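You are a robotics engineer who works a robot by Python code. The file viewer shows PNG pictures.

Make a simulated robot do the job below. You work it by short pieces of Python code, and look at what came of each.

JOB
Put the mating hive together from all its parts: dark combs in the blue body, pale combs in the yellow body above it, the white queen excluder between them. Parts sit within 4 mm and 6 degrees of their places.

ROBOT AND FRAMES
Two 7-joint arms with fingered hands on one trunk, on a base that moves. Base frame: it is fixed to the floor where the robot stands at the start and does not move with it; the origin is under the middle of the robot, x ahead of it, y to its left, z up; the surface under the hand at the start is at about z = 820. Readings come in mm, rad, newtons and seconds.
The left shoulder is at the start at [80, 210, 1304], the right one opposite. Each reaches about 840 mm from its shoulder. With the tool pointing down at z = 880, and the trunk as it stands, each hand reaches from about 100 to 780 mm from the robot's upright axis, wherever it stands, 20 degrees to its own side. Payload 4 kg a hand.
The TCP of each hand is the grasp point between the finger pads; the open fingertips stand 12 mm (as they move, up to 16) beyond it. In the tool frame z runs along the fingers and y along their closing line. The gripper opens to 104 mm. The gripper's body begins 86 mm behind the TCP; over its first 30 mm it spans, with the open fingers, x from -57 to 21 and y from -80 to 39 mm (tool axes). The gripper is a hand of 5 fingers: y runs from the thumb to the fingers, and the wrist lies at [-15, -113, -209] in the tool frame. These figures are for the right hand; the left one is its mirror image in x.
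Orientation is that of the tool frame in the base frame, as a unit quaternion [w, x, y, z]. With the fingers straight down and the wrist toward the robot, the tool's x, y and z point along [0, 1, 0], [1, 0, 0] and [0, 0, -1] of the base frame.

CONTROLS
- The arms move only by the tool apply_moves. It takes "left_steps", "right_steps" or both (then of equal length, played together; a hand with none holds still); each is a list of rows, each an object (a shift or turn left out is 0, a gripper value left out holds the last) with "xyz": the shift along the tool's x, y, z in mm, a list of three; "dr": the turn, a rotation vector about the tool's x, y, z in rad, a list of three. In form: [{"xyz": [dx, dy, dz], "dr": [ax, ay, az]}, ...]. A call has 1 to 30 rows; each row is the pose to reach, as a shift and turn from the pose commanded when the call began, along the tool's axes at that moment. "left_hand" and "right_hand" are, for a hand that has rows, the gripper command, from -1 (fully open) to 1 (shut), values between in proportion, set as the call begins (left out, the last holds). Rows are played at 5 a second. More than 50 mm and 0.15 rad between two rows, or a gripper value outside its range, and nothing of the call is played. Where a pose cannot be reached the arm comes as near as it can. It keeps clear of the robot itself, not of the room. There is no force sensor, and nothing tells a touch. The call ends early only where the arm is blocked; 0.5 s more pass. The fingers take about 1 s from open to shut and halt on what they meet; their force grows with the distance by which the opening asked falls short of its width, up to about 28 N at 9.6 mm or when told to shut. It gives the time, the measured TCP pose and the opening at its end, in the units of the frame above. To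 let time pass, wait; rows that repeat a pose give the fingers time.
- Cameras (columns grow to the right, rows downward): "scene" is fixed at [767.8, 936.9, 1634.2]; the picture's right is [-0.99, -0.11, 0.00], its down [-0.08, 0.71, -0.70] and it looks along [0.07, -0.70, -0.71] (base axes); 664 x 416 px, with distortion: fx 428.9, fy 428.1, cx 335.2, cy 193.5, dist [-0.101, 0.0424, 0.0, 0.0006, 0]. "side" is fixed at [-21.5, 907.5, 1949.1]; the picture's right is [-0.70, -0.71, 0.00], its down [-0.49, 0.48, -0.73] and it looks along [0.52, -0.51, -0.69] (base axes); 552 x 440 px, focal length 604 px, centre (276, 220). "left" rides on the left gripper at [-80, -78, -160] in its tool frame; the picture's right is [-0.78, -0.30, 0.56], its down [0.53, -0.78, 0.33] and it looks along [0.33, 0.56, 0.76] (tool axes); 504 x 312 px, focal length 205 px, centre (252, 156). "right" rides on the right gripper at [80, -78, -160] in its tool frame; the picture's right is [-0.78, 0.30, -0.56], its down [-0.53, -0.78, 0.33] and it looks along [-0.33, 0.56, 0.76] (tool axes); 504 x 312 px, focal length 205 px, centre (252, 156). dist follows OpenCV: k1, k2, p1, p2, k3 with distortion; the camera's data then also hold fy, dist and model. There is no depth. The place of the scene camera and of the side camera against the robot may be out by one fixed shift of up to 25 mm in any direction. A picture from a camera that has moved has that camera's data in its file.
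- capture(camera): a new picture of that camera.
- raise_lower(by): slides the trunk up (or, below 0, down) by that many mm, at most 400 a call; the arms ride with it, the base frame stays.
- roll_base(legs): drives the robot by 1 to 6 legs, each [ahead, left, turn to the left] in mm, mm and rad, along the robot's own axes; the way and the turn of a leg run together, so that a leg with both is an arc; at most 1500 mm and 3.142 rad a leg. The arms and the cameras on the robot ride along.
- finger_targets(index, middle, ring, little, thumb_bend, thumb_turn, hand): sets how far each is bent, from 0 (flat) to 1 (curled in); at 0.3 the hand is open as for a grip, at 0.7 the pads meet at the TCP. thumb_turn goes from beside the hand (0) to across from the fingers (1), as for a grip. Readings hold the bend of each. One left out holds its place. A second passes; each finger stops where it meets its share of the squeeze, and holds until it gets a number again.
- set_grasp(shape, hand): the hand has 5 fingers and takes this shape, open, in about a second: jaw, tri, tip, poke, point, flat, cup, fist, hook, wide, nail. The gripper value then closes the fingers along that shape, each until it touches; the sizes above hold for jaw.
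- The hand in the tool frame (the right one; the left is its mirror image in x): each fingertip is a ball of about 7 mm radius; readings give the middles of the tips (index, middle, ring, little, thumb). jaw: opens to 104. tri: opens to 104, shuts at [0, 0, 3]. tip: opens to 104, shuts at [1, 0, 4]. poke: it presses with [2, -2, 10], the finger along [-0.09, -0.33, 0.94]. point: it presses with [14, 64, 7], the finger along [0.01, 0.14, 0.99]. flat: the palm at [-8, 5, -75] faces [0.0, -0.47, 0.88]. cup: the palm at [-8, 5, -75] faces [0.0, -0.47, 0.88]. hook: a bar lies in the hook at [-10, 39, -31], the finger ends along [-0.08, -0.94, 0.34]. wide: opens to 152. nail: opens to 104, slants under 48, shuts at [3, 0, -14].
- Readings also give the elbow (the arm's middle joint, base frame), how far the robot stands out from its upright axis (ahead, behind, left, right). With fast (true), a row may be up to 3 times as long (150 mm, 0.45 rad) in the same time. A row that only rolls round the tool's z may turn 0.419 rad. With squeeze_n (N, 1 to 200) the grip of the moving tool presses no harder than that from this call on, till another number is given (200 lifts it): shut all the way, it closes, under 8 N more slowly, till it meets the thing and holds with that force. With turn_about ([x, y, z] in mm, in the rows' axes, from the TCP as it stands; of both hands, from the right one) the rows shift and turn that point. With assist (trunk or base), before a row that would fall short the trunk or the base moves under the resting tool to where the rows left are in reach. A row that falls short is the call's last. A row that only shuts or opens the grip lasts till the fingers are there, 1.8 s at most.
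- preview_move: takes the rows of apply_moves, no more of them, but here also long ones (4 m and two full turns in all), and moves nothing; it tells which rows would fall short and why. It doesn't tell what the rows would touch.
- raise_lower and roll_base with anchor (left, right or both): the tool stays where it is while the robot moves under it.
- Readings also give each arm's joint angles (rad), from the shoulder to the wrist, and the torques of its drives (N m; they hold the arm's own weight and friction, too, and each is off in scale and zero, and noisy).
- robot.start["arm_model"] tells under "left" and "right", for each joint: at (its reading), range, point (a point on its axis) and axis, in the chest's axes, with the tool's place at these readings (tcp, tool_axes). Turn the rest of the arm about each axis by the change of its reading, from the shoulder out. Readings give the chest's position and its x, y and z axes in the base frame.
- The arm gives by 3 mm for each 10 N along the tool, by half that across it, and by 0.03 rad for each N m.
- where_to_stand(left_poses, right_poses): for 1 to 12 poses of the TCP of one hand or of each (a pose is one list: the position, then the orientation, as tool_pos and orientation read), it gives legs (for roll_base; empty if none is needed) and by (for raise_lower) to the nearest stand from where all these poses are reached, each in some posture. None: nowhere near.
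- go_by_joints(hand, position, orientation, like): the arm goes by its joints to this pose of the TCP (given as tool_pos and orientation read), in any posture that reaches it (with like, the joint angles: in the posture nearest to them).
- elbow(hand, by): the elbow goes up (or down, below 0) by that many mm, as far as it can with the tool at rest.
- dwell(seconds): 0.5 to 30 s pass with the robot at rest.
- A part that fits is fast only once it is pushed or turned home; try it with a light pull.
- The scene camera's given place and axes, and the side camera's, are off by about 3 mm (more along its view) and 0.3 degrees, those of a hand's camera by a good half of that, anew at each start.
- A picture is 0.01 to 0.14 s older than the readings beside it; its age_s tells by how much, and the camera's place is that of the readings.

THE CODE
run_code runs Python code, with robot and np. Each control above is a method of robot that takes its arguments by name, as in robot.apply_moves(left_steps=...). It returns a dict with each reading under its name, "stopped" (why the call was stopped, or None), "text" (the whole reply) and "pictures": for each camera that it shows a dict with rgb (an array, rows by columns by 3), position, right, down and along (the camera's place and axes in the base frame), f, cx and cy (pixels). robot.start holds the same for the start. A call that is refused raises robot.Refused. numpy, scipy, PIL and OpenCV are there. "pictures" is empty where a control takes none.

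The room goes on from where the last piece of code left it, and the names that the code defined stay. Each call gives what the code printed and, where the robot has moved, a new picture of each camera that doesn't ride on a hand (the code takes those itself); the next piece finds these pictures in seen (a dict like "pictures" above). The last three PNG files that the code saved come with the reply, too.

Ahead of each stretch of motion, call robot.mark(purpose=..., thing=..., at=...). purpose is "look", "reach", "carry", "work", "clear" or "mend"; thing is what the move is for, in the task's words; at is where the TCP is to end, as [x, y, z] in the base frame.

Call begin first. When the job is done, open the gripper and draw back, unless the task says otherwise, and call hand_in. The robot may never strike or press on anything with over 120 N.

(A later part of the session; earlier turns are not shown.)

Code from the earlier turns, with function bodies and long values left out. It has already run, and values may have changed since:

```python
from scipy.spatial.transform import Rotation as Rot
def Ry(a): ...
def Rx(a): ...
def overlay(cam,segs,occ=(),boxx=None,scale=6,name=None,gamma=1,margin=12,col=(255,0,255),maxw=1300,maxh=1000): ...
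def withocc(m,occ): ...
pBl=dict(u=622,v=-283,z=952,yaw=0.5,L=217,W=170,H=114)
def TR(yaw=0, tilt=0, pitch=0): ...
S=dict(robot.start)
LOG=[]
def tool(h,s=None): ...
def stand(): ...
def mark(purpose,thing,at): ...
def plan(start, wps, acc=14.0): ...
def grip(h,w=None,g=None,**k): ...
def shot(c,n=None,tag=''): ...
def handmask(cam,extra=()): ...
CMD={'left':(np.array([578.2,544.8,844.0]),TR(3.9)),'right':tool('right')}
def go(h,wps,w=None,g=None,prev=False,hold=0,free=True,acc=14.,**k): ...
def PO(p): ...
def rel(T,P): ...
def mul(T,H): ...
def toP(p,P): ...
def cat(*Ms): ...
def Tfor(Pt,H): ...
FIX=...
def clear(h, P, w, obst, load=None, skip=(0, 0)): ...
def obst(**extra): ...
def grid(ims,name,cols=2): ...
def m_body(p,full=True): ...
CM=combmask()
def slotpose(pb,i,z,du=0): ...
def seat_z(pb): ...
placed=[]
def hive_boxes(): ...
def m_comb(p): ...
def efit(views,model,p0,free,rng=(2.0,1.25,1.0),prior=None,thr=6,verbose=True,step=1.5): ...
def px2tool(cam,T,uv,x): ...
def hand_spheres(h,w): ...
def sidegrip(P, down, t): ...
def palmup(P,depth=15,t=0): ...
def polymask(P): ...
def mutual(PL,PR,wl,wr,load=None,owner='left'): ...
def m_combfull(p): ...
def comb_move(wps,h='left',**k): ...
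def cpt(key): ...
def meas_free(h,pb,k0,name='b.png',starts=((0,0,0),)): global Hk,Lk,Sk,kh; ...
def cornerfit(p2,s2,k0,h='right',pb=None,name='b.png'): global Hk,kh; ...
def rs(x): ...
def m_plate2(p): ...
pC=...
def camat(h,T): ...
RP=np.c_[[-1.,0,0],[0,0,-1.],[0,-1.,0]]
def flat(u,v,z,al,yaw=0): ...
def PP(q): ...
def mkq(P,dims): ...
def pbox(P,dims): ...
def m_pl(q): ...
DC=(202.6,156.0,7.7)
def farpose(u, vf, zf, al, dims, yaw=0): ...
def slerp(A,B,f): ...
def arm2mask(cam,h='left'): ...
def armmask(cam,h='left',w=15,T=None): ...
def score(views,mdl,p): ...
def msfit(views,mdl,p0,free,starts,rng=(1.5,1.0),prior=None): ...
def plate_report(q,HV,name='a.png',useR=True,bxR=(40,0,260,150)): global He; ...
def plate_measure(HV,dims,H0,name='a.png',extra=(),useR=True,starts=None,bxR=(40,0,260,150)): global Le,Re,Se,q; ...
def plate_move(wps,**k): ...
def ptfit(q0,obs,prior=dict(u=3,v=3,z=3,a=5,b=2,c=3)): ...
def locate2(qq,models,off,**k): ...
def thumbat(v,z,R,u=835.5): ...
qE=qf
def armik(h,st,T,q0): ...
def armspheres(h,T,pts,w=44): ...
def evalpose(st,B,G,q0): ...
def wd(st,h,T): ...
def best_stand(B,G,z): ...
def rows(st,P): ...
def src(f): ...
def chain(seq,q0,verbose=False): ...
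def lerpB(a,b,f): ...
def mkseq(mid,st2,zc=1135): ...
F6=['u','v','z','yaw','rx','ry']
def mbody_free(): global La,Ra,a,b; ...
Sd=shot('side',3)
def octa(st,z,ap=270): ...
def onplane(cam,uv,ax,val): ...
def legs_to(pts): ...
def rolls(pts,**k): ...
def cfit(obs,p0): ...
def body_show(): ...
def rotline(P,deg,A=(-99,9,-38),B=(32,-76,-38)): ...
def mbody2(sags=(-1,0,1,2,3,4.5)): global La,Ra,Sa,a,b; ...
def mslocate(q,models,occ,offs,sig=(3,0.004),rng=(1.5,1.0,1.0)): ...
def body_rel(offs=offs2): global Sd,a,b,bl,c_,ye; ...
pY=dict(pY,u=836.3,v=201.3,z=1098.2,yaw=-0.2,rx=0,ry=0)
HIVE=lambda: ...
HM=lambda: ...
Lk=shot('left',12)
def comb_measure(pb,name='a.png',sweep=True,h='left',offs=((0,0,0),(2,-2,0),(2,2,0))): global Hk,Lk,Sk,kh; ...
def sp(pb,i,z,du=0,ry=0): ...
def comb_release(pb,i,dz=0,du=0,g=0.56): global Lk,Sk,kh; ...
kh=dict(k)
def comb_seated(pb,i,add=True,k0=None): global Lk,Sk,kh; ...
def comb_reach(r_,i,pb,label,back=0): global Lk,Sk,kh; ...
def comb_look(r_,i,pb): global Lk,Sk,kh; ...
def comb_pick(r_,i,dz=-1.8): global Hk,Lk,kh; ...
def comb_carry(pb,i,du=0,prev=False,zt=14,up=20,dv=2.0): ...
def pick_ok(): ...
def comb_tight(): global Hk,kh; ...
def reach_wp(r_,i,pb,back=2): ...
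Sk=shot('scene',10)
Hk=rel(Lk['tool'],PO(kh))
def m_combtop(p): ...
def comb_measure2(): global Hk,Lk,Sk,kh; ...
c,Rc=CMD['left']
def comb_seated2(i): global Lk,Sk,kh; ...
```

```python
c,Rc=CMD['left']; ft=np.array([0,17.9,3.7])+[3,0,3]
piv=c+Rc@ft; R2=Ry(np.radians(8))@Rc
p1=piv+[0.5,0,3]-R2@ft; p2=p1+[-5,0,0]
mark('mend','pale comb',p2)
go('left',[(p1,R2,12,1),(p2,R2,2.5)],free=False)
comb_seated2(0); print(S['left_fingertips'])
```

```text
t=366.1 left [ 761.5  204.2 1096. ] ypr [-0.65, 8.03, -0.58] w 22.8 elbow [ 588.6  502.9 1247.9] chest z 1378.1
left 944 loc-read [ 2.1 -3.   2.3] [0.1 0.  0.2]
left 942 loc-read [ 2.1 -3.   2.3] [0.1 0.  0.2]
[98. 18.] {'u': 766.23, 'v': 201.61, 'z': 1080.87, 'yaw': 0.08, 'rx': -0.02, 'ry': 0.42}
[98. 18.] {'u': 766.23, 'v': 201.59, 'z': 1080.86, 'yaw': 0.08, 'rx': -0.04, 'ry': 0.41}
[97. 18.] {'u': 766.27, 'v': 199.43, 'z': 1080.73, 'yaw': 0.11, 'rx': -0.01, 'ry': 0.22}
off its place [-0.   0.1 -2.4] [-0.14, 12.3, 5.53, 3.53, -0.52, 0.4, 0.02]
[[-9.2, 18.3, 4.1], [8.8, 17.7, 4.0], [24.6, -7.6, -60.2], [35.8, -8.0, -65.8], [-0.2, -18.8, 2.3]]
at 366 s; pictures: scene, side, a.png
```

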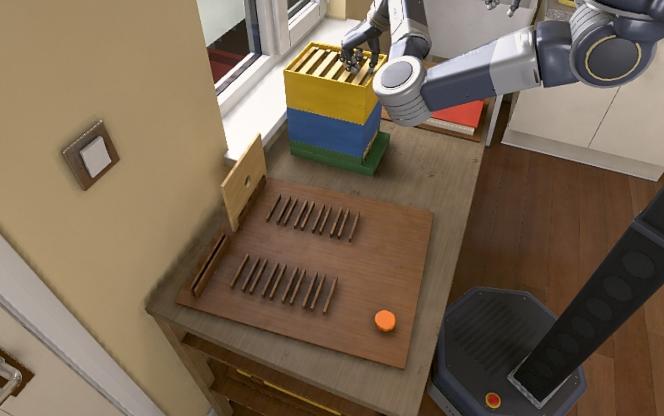

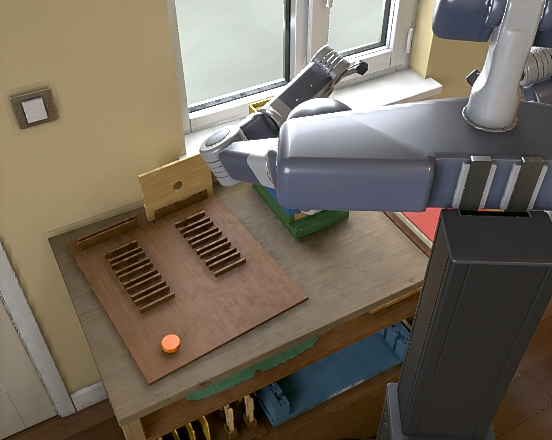

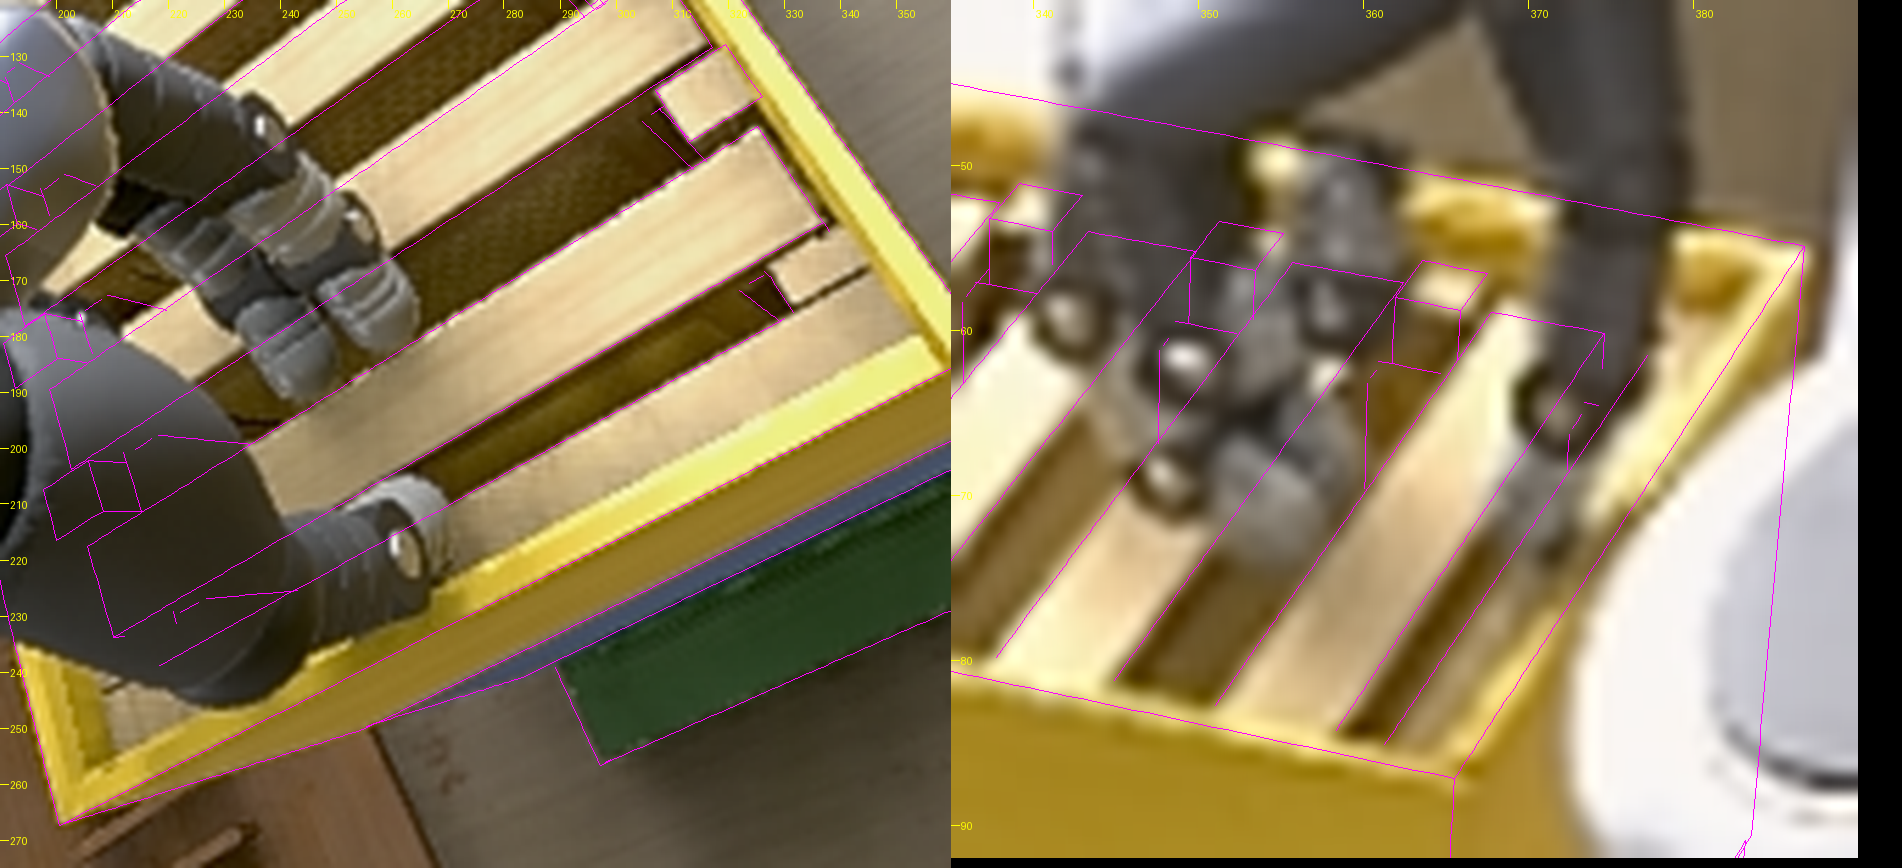

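```python
placed.append(kh)
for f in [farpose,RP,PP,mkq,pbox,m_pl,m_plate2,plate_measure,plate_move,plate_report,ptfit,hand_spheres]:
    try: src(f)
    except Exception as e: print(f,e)
print(pC,DC,qE)
for s_ in LOG:
    if 204<s_['time_s']<223:
        t=tool('left',s_); print(s_['time_s'],t[0].round(1),t[1].round(3).tolist(),s_['left_width'],s_['left_fingertips'][:2],s_['left_fingertips'][4])
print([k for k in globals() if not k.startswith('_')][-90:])
```

```text
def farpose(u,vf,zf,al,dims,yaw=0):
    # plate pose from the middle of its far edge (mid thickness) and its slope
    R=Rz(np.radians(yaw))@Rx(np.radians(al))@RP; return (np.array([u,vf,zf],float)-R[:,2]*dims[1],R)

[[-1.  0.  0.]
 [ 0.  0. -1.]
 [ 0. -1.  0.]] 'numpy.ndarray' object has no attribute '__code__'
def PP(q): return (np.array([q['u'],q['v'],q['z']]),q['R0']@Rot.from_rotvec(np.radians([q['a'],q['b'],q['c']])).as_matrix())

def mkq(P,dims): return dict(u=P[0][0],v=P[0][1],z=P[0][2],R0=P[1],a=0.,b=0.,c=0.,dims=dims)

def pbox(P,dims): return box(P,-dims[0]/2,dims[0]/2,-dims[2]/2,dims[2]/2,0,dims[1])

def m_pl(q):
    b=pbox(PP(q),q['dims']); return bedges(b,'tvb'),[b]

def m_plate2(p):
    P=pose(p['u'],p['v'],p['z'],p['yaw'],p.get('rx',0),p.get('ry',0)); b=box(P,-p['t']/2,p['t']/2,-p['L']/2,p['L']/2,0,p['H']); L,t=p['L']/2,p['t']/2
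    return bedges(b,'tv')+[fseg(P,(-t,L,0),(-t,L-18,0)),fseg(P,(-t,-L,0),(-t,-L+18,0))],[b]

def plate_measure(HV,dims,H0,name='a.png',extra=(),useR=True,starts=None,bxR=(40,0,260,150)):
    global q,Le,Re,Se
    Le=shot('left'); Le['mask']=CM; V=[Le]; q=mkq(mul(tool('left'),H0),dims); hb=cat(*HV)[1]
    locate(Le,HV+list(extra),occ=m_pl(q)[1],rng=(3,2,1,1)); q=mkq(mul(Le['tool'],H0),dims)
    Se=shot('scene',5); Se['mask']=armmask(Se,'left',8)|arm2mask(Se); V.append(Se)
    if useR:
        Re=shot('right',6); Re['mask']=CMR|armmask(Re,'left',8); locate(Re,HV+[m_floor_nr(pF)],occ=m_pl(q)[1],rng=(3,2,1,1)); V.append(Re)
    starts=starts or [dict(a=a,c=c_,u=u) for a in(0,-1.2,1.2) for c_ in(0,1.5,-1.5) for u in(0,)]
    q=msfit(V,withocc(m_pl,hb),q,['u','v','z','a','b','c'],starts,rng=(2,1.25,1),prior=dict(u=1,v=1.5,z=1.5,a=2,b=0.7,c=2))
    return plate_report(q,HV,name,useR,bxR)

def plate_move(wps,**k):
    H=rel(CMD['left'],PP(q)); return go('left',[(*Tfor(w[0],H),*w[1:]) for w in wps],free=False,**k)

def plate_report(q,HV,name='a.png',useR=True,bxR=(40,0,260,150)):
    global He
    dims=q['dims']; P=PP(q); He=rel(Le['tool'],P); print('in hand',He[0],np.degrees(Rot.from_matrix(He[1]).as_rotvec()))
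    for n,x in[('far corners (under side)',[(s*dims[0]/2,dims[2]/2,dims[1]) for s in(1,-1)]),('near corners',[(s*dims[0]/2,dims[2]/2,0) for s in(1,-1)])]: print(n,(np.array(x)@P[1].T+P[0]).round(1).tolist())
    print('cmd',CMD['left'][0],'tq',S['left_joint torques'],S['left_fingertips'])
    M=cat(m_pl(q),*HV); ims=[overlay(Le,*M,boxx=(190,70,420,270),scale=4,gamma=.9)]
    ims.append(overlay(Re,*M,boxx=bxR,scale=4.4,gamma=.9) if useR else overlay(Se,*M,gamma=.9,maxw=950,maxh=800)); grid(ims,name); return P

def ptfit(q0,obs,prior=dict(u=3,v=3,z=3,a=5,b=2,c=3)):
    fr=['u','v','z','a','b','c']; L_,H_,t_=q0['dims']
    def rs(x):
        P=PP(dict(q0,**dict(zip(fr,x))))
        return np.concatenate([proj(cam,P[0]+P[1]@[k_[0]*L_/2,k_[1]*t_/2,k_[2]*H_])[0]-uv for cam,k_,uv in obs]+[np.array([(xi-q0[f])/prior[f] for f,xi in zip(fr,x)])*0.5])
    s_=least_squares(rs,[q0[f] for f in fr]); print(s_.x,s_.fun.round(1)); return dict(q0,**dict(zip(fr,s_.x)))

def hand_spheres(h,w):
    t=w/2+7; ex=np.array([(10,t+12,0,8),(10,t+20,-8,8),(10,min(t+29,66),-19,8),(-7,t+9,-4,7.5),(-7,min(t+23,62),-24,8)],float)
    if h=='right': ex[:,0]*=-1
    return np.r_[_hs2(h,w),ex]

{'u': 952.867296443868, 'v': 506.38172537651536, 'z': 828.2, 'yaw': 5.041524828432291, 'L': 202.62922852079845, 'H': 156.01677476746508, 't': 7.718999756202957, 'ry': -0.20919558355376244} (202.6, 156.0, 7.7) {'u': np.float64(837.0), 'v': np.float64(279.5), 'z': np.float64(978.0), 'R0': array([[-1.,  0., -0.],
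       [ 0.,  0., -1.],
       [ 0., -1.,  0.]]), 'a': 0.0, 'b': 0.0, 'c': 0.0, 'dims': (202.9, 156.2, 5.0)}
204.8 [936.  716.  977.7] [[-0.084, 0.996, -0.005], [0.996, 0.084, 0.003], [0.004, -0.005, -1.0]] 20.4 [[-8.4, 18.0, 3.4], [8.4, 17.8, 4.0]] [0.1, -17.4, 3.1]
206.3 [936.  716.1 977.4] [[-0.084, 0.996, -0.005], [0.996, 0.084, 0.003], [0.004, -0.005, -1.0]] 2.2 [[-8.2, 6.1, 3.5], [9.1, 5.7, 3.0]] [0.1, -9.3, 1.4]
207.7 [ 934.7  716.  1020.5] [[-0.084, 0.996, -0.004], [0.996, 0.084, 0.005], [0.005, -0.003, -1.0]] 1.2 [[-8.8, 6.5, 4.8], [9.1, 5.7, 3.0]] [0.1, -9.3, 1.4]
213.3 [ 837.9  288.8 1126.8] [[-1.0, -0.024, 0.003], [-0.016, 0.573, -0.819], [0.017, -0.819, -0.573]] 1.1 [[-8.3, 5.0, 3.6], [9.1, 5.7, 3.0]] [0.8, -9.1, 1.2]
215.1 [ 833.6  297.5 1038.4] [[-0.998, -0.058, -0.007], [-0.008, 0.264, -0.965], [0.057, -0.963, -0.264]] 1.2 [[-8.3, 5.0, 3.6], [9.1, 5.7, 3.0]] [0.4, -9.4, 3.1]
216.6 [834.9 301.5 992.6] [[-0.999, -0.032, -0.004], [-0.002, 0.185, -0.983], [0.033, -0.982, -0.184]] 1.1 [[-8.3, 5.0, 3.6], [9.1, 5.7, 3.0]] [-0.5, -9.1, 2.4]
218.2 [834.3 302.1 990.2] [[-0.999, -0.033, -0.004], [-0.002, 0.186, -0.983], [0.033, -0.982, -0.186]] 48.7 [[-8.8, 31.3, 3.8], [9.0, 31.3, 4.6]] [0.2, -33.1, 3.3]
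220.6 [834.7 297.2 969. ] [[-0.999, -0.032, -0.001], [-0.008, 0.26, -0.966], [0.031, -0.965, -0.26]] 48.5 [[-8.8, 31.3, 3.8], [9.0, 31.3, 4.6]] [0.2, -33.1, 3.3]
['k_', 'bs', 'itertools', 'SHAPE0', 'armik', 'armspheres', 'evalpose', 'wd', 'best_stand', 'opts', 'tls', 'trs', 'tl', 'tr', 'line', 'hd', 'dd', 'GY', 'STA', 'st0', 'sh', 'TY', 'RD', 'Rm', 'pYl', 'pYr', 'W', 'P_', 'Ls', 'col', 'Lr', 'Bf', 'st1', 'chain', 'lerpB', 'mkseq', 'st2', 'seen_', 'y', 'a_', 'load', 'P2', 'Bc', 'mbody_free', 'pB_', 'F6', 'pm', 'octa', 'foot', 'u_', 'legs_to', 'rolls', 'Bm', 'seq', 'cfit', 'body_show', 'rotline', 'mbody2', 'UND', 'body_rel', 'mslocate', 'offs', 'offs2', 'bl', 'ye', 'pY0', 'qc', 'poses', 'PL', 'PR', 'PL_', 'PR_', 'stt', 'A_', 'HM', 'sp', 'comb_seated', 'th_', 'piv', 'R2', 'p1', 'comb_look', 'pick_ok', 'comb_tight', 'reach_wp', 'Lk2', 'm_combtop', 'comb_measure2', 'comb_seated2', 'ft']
at 366 s; pictures: none, as the robot has not moved
```

```python
HIVE=lambda: dict(blue=m_body(pBl)[1],yellow=m_body(pY)[1],combs=hive_boxes(),excl=m_pl(qE)[1],plates=m_plate2(pC)[1])
ztop=pC['z']+pC['H']
gC=(np.array([pC['u'],pC['v'],ztop-6.5]),TR(pC['yaw']))
c,Rc=CMD['left']
wpC=[(np.array([c[0]+2,c[1],1146]),Rc,20,24),(np.array([925,490,1146.]),gC[1],42,90),(gC[0]+[-1,0,55],gC[1],32,20),(gC[0]+[0,0,26],gC[1],20)]
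P=plan(CMD['left'],wpC); O=obst(**HIVE()); clear('left',P,20,O,skip=(2,0)); clear('left',[gC,gC],20,O); clear('left',[gC,gC],3,O)
print([ (b if not isinstance(b,dict) else b) for b in FIX['wall']][:1])
Hp0=(np.array([0,0,-6.5]),np.eye(3))
rim=pY['z']
for al,zf in[(50,40),(40,50),(35,54),(25,3),(17,3),(11,-9)]:
    T=Tfor(farpose(836.3,165 if zf>0 else 155,rim+zf,al,DC),Hp0); q_,e,pts=armik('left',stand(),T,np.array([0.473,1.204,-0.422,0.965,0.773,-1.951,2.136])); print(al,T[0].round(),round(e,1),int(wd(stand(),'left',T)),q_.round(2).tolist())
print(int(wd(stand(),'left',gC)))
Sx=hand_spheres('left',20); print(Sx[np.argsort(-(Sx[:,1]+Sx[:,3]))[:6]])
```

```text
16 rows; clearance: {('wall', 'hand'): (12.2, 15), ('plates', 'hand'): (11.2, 15), ('yellow', 'hand'): (32.0, 3.5)}
2 rows; clearance: {('sill', 'hand'): (36.8, 0), ('wall', 'hand'): (12.2, 0), ('plates', 'hand'): (5.6, 0)}
2 rows; clearance: {('sill', 'hand'): (37.8, 0), ('wall', 'hand'): (20.7, 0), ('plates', 'hand'): (-2.9, 0)}
[(array([0., 0., 0.]), array([[1., 0., 0.],
       [0., 1., 0.],
       [0., 0., 1.]]), array([1018.,  470.,    0.]), array([1100., 2000., 2500.]))]
50 [ 836.  261. 1253.] 0.0 536 [0.63, 1.7, -1.37, 0.78, 1.56, -1.77, 2.29]
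40 [ 836.  280. 1244.] 0.0 518 [0.79, 1.62, -1.29, 0.91, 1.62, -1.68, 2.26]
35 [ 836.  287. 1238.] 0.0 511 [0.85, 1.56, -1.25, 0.96, 1.63, -1.64, 2.24]
25 [ 836.  300. 1164.] 0.0 502 [0.93, 1.26, -1.07, 1.02, 1.46, -1.56, 2.1]
17 [ 836.  308. 1145.] 0.0 504 [0.96, 1.12, -0.95, 1.0, 1.43, -1.54, 1.98]
11 [ 836.  302. 1118.] 0.0 512 [0.92, 1.0, -0.81, 0.95, 1.37, -1.52, 1.87]
554
[[ 10.  46. -19.   8.]
 [ -7.  40. -24.   8.]
 [ 10.  37.  -8.   8.]
 [ -9.  33. -32.   9.]
 [  9.  33. -32.   9.]
 [ 43.  30. -30.  10.]]
at 366 s; pictures: none, as the robot has not moved
```

```python
mark('reach','crown board',gC[0]); r=go('left',wpC,g=0.58,squeeze_n=19)
Lk=shot('left'); Lk['mask']=handmask('left'); Sk=shot('scene',4); Sk['mask']=armmask(Sk,w=20)
U=HM()+[m_comb(k_) for k_ in placed if abs(k_['z']-pY['z'])<50]
mslocate(Lk,U,m_plate2(pC)[1]+m_pl(qE)[1],((0,0,0),(1,-2,2)),sig=(2,0.003),rng=(2.5,1.5,1))
pc=efit([Lk,Sk],m_plate2,pC,['u','v','yaw','ry'],rng=(3,2,1,1),prior=dict(u=3,v=3,yaw=1,ry=1))
print('top middle',PO(pc)[0]+PO(pc)[1]@[0,0,156],'tool',Lk['tool'][0],'cmd',CMD['left'][0],S['left_fingertips'],S['left_joint torques'])
grid([overlay(Lk,*cat(m_plate2(pc),*U),boxx=(180,0,504,312),scale=3,gamma=.75),overlay(Sk,*cat(m_plate2(pc),*U),boxx=(210,30,400,240),scale=4.4,gamma=.8)],'a.png')
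```

```text
t=370.4 left [ 952.3  504.  1004.5] ypr [4.99, 0.07, -0.09] w 23.2 elbow [ 546.1  597.  1233.4] chest z 1379.3
left 13 loc-read [1.7 0.2 0.3] [ 0.  -0.1  0. ]
left 11 loc-read [ 2.5 -1.5  2.2] [ 0.  -0.1  0. ]
{'u': 954.1, 'v': 504.48, 'yaw': 5.19, 'ry': -0.3} [(151, 0.08), (128, 0.14)]
top middle [953.3 504.4 984.2] tool [ 954.   504.2 1004.8] cmd [ 952.7  505.8 1003.9] [[-9.2, 18.3, 4.1], [8.8, 17.7, 4.0], [24.9, -7.1, -55.5], [36.9, -9.7, -62.2], [-0.2, -18.8, 2.3]] [-0.32, 15.39, 4.23, 4.69, -0.27, 0.73, 0.06]
at 370 s; pictures: scene, side, a.png
```

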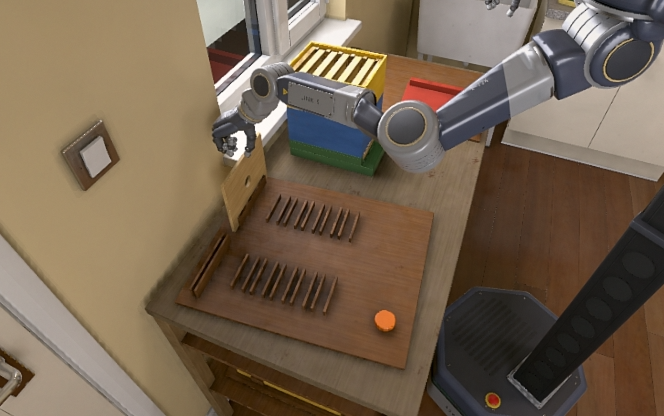

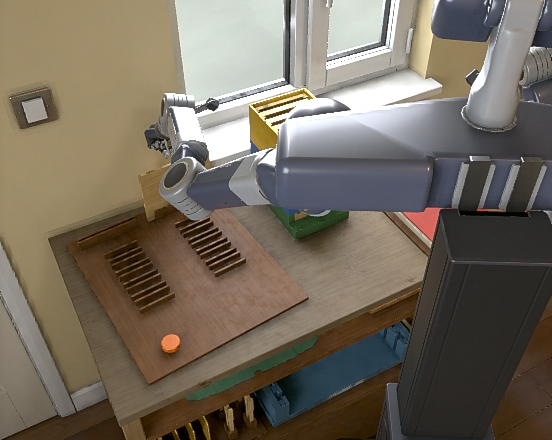

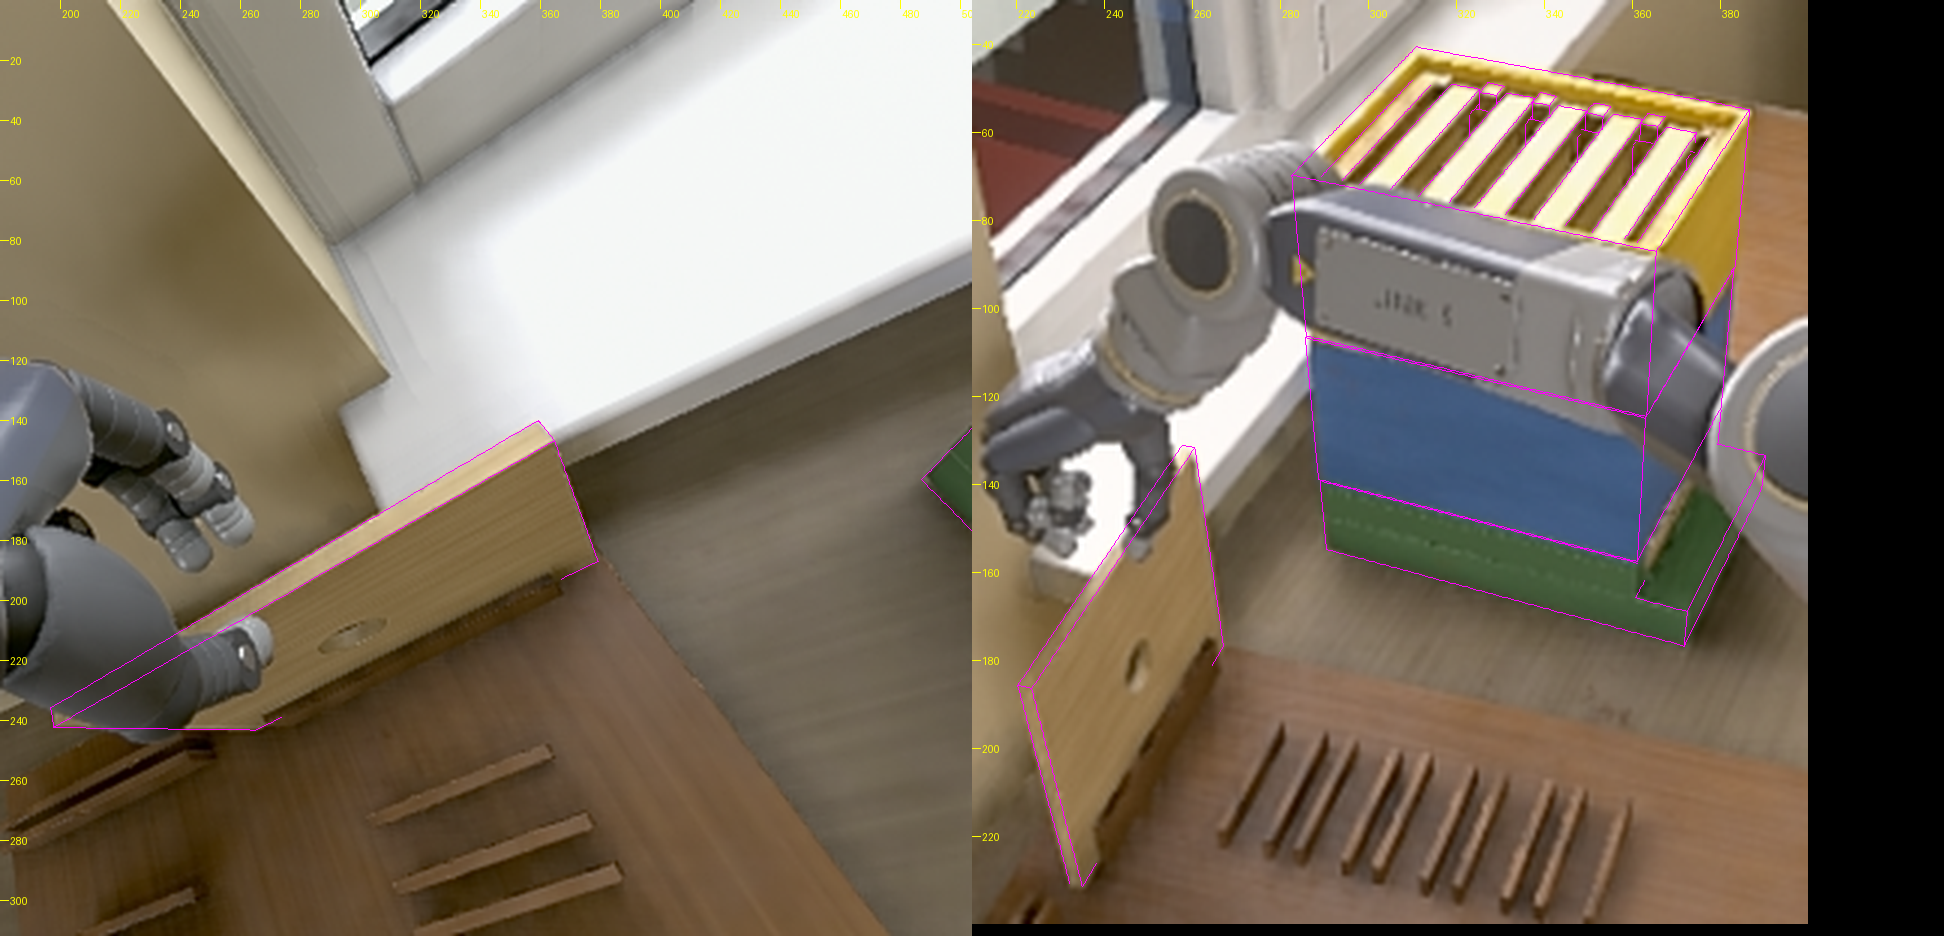

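```python
c,Rc=CMD['left']
g=(np.array([952.2,503.8,976.4]),TR(5.1))
go('left',[(*g,12)]); grip('left',g=1.0,squeeze_n=21)
print(S['left_joint torques'])
tq0=np.array(S['left_joint torques'])
if 2.5<S['left_width']<9:
    mark('carry','crown board',[836,302,1106])
    go('left',[(g[0]+[0,0,42],g[1],14)])
    print(S['left_joint torques'],S['left_fingertips'])
    Le=shot('left'); Le['mask']=CM; Le['tool']=tool('left'); Se=shot('scene',4); Se['mask']=armmask(Se,'left',8)
    q=mkq(mul(tool('left'),(np.array([2,0,-7.]),np.eye(3))),DC)
    q=msfit([Le],m_pl,q,['u','v','z','a','b','c'],[{},{'a':1.5},{'a':-1.5},{'c':1.5},{'c':-1.5},{'b':1.5},{'b':-1.5}],rng=(3,2,1.25,1),prior=dict(u=2,v=2,z=2,a=2,b=1.5,c=2))
    He=rel(Le['tool'],PP(q)); print('in hand',He[0],np.degrees(Rot.from_matrix(He[1]).as_rotvec()))
    grid([overlay(Le,*m_pl(q),boxx=(180,100,420,280),scale=4,gamma=.75),overlay(Se,*m_pl(q),boxx=(200,100,300,240),scale=5.5,gamma=.8)],'a.png')
```

```text
t=371.3 left [954.1 504.6 977.7] ypr [4.99, 0.06, -0.25] w 23.2 elbow [ 548.5  591.5 1223.7] chest z 1379.3
t=372.6 left [954.2 504.8 977.7] ypr [4.99, 0.07, -0.09] w 4.2 elbow [ 549.7  591.4 1226.5] chest z 1379.3
[[-9.2, 5.8, 4.0], [8.4, 6.0, 3.4], [24.8, -7.7, -56.3], [35.7, -8.1, -63.7], [0.7, -10.7, 1.4]]
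[0.1, 15.07, 3.74, 5.03, -0.27, 0.85, 0.04]
t=373.9 left [ 951.5  503.8 1017.9] ypr [4.99, 0.07, -0.09] w 2.4 elbow [ 548.9  600.8 1234.4] chest z 1379.3
[0.15, 15.81, 4.4, 5.0, -0.27, 0.83, 0.03] [[-9.2, 5.8, 4.0], [10.2, 6.0, 2.6], [24.3, -4.9, -65.1], [37.1, -5.3, -69.5], [0.7, -10.7, 1.4]]
[275.] {'u': 951.48, 'v': 504.9, 'z': 1023.87, 'a': 2.52, 'b': 0.32, 'c': -0.99}
[275.] {'u': 951.47, 'v': 504.9, 'z': 1023.87, 'a': 2.52, 'b': 0.32, 'c': -0.99}
[275.] {'u': 951.47, 'v': 504.9, 'z': 1023.88, 'a': 2.52, 'b': 0.32, 'c': -0.99}
in hand [ 1.1  0.1 -6. ] [ 2.5  0.3 -1. ]
at 374 s; pictures: scene, side, a.png
```

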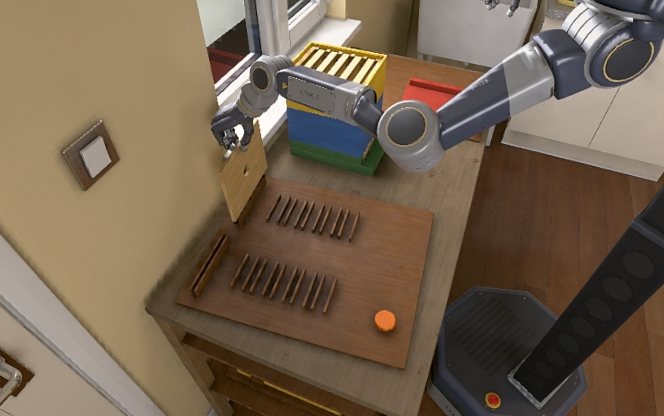

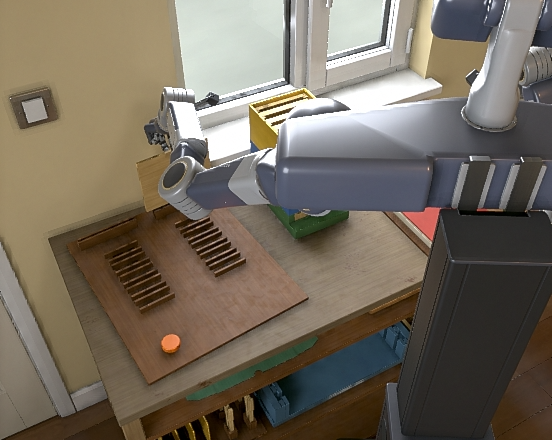

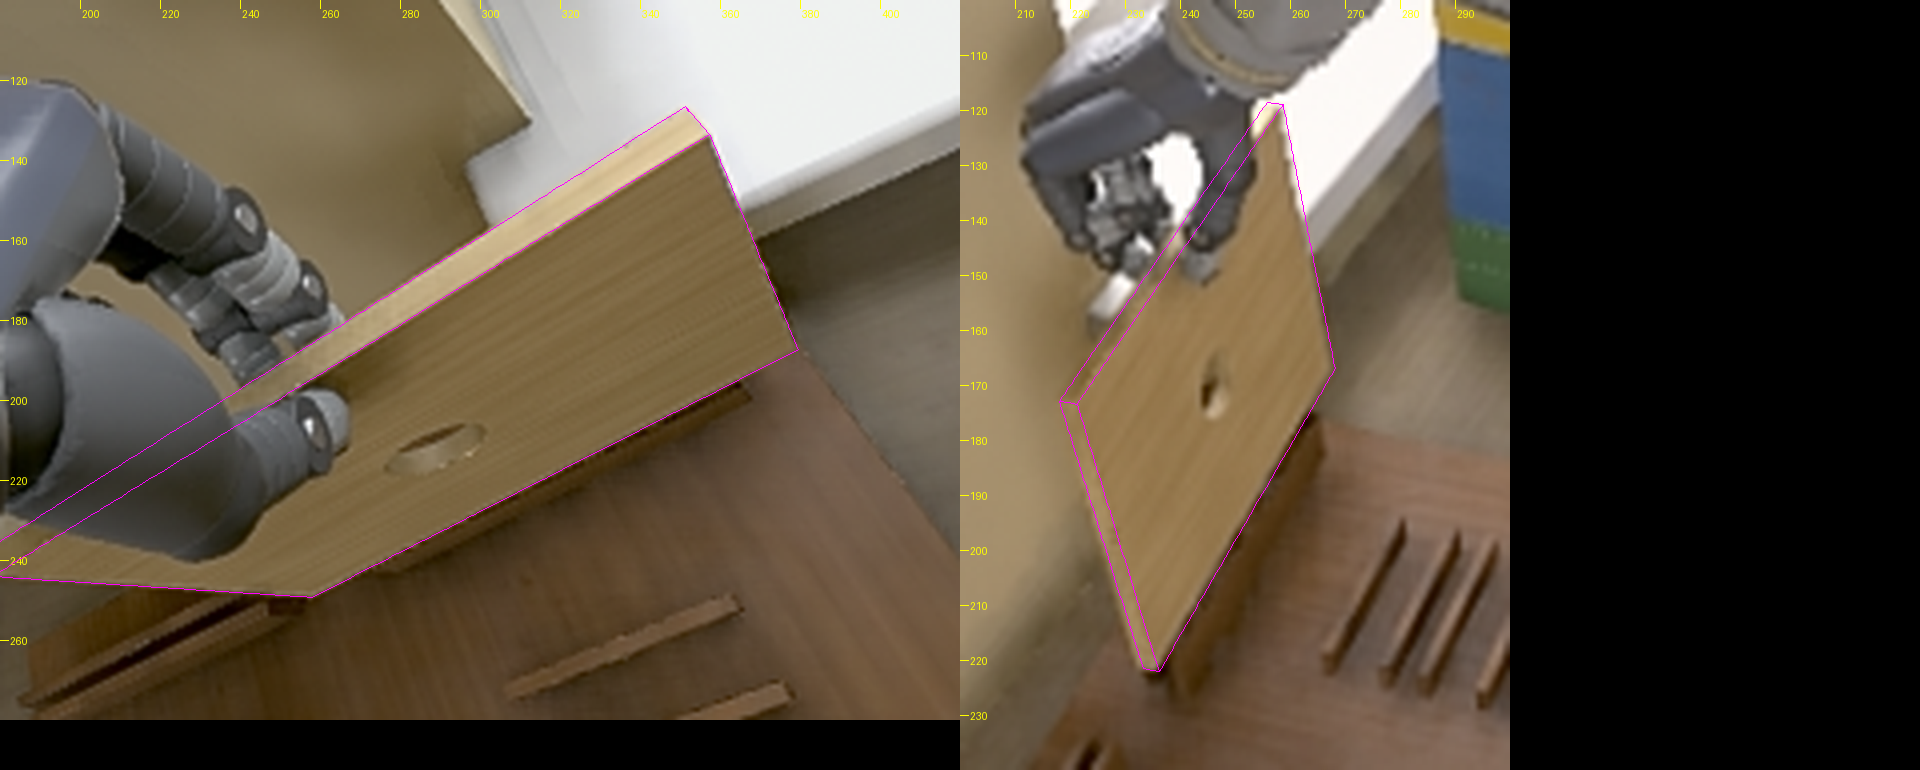

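```python
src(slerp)
c,Rc=CMD['left']; Hd=(np.array([1.1,0,-6.]),np.eye(3))
Tf=Tfor(farpose(836.3,168,rim+58,38,DC),Hd); print(Tf[0])
def sl(A,B,f): return A@Rot.from_rotvec(f*Rot.from_matrix(A.T@B).as_rotvec()).as_matrix()
wpK=[(c+[-45,0,140],Rc,30,60),(np.array([858,425,1258.]),sl(Rc,Tf[1],0.62),34,60),(*Tf,30)]
P=plan(CMD['left'],wpK); O=obst(**HIVE()); O.pop('plates')
for dr in(0,-14):
    clear('left',P,5,O,load=[pbox((Hd[0],Rx(np.radians(dr))),DC)],skip=(1,0))
go('left',wpK,prev=True);
print(np.array([p[0] for p in P]).round().tolist())
print(mul(Tf,(Hd[0],Rx(np.radians(-14))))[1][:,2])
```

```text
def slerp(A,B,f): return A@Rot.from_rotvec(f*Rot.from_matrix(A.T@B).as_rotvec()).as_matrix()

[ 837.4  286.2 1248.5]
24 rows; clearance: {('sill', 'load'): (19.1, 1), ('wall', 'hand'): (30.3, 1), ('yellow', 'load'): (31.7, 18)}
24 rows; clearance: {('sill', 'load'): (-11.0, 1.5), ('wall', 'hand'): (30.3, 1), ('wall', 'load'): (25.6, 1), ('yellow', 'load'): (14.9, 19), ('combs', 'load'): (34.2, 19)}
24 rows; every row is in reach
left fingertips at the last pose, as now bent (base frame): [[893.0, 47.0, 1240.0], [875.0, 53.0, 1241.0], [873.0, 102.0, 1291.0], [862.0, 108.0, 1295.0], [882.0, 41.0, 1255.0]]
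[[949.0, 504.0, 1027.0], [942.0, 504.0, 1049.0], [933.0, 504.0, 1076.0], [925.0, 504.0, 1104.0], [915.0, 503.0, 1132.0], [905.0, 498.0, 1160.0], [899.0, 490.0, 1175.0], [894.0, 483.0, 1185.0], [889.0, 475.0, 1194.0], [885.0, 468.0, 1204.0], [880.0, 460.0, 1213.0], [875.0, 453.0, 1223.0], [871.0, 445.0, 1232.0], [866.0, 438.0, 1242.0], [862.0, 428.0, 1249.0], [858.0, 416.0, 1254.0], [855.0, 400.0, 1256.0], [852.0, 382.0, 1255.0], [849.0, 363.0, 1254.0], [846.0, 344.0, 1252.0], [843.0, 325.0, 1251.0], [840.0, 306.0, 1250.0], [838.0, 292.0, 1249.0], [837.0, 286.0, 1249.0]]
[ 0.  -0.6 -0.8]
at 374 s; pictures: scene, side
```

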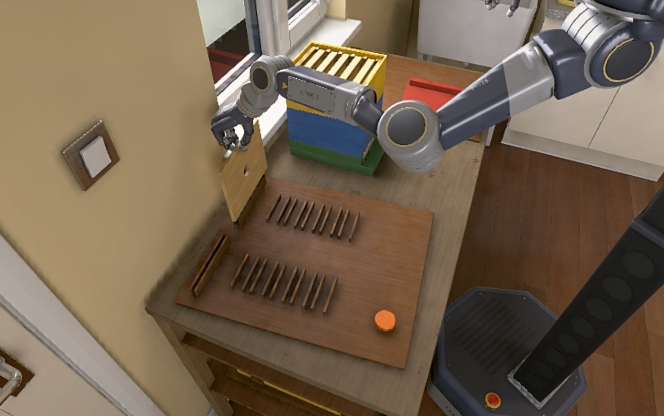

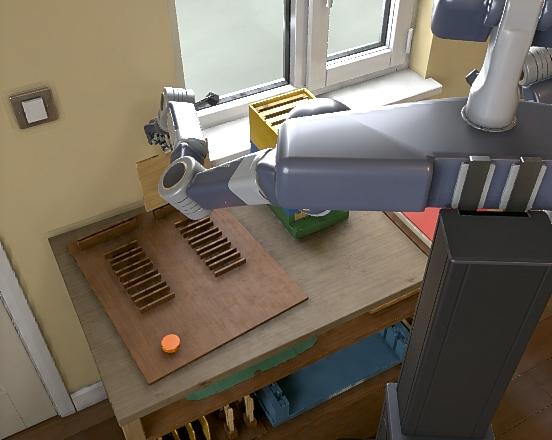

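```python
wpK=[(c+[-45,0,140],Rc,30,60),(np.array([858,425,1272.]),sl(Rc,Tf[1],0.64),34,60),(*Tf,30)]
r=go('left',wpK)
HVY=lambda: HM()+[m_comb(k_) for k_ in placed if abs(k_['z']-pY['z'])<50]
def board_measure(H0,droops=(0,-3,-6,-9,-12),offs=((2,2,1),(0,0,0),(3,-2,2)),loc=True):
    global q,Le,Se,Sd,He
    Le=shot('left',12); Le['mask']=CM; Le['tool']=tool('left'); U=HVY()
    q0_=mkq(mul(tool('left'),H0),DC)
    q=msfit([Le],m_pl,q0_,['u','v','z','a','b','c'],[{'a':a_,'c':c_} for a_ in droops for c_ in(0,2,-2)],rng=(3,2,1.25,1),prior=dict(u=1.5,v=1.5,z=1.5,a=3,b=1.5,c=2.5))
    H1=rel(tool('left'),PP(q))
    if loc: mslocate(Le,U,m_pl(q)[1]+m_pl(qE)[1],offs,sig=(2,0.003),rng=(2.5,1.5,1))
    Se=shot('scene',6); Se['mask']=armmask(Se,'left',8)|arm2mask(Se)
    q=mkq(mul(Le['tool'],H1),DC)
    board_show()
def board_show():
    global He
    P=PP(q); He=rel(Le['tool'],P); print('in hand',He[0],np.degrees(Rot.from_matrix(He[1]).as_rotvec()),'slope',np.degrees(np.arcsin(-P[1][2,2])).round(1))
    for n,x in[('far corners (under side)',[(s*DC[0]/2,DC[2]/2,DC[1]) for s in(1,-1)]),('near corners',[(s*DC[0]/2,DC[2]/2,0) for s in(1,-1)])]: print(n,(np.array(x)@P[1].T+P[0]).round(1).tolist())
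    print('cmd',CMD['left'][0],'tq',S['left_joint torques'],S['left_fingertips'])
    M=cat(m_pl(q),*HVY()); grid([overlay(Le,*M,boxx=(170,40,470,300),scale=3.2,gamma=.8),overlay(Se,*M,boxx=(270,0,400,125),scale=7,gamma=.8)],'a.png')
board_measure(Hd)
```

```text
t=379.7 left [ 839.1  285.4 1246.1] ypr [90.03, 52.11, 0.15] w 1.6 elbow [ 608.4  530.7 1314.3] chest z 1376.6
[246.] {'u': 838.47, 'v': 288.94, 'z': 1251.1, 'a': -2.91, 'b': 0.78, 'c': -0.73}
[246.] {'u': 838.48, 'v': 288.93, 'z': 1251.09, 'a': -2.91, 'b': 0.78, 'c': -0.74}
[246.] {'u': 838.49, 'v': 288.93, 'z': 1251.09, 'a': -2.91, 'b': 0.78, 'c': -0.74}
left 490 loc-read [2.7 0.3 1.9] [-0.   0.1 -0.2]
left 490 loc-read [2.8 0.4 2. ] [ 0.   0.1 -0.1]
left 489 loc-read [2.9 0.3 2. ] [ 0.   0.  -0.1]
in hand [ 0.6 -1.8 -5.9] [-2.9  0.8 -0.7] slope 40.7
far corners (under side) [[737.8, 173.8, 1150.1], [940.4, 173.5, 1146.5]]
near corners [[739.8, 291.9, 1251.9], [942.4, 291.6, 1248.3]]
cmd [ 837.8  286.  1247.9] tq [0.19, 15.11, 4.54, 3.96, 0.22, 0.44, 0.05] [[-6.8, 5.9, 3.2], [6.8, 5.7, 3.6], [25.5, -3.3, -65.8], [37.0, -6.0, -70.5], [0.7, -10.7, 1.4]]
at 380 s; pictures: scene, side, a.png
```

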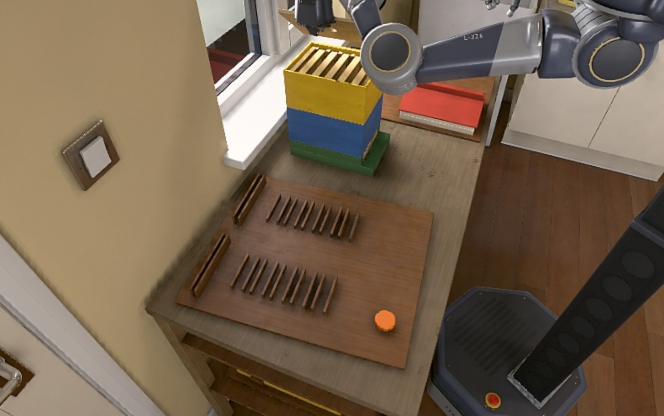

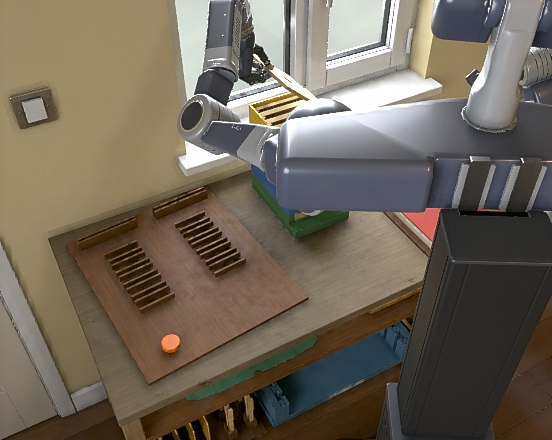

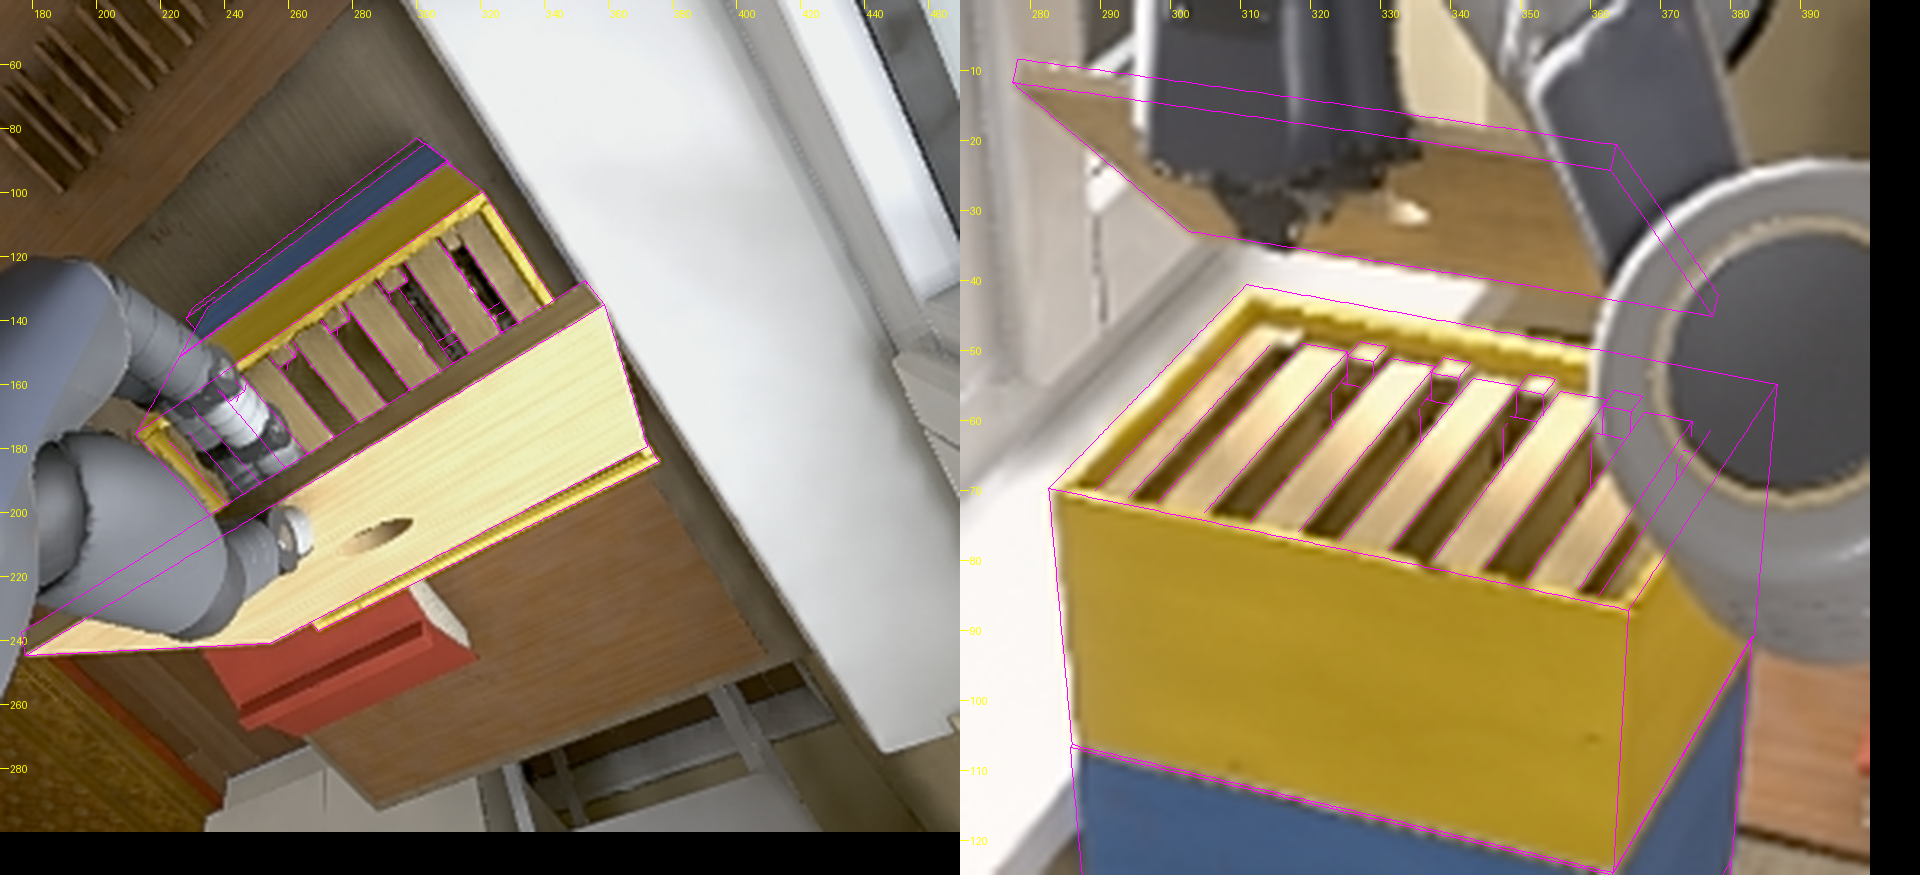

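```python
Pn=farpose(836.3,160,rim+11,20,DC,yaw=pY['yaw']); print(Pn[0])
plate_move([(Pn,24)])
board_measure(He,droops=(0,-1.5,-3),offs=((2.8,0.3,2),(3,2,1)))
```

```text
[ 836.8  306.6 1162.6]
t=381.6 left [ 831.9  301.4 1157.8] ypr [86.64, 72.74, -3.77] w 1.0 elbow [ 550.6  564.4 1211.2] chest z 1376.1
[208.] {'u': 832.43, 'v': 306.66, 'z': 1160.92, 'a': -2.36, 'b': -2.98, 'c': 4.48}
[207.] {'u': 832.43, 'v': 306.69, 'z': 1160.94, 'a': -2.36, 'b': -2.98, 'c': 4.49}
[180.] {'u': 831.2, 'v': 306.69, 'z': 1160.78, 'a': -2.36, 'b': -2.07, 'c': 4.21}
left 484 loc-read [3.5 0.7 0.8] [-0.2  0.  -0.3]
left 483 loc-read [3.5 0.7 0.8] [-0.2  0.  -0.3]
in hand [-0.6 -1.4 -6. ] [-5.3 -2.1  3.8] slope 22.3
far corners (under side) [[743.5, 163.1, 1089.2], [945.2, 166.4, 1108.7]]
near corners [[735.4, 307.2, 1148.4], [937.1, 310.5, 1167.9]]
cmd [ 833.5  301.7 1158.9] tq [-0.32, 14.19, 4.3, 5.59, 0.59, 0.58, 0.03] [[-9.9, 4.5, 3.9], [7.3, 6.9, 3.6], [25.5, -3.3, -65.8], [37.0, -6.0, -70.5], [0.7, -10.7, 1.4]]
at 382 s; pictures: scene, side, a.png
```

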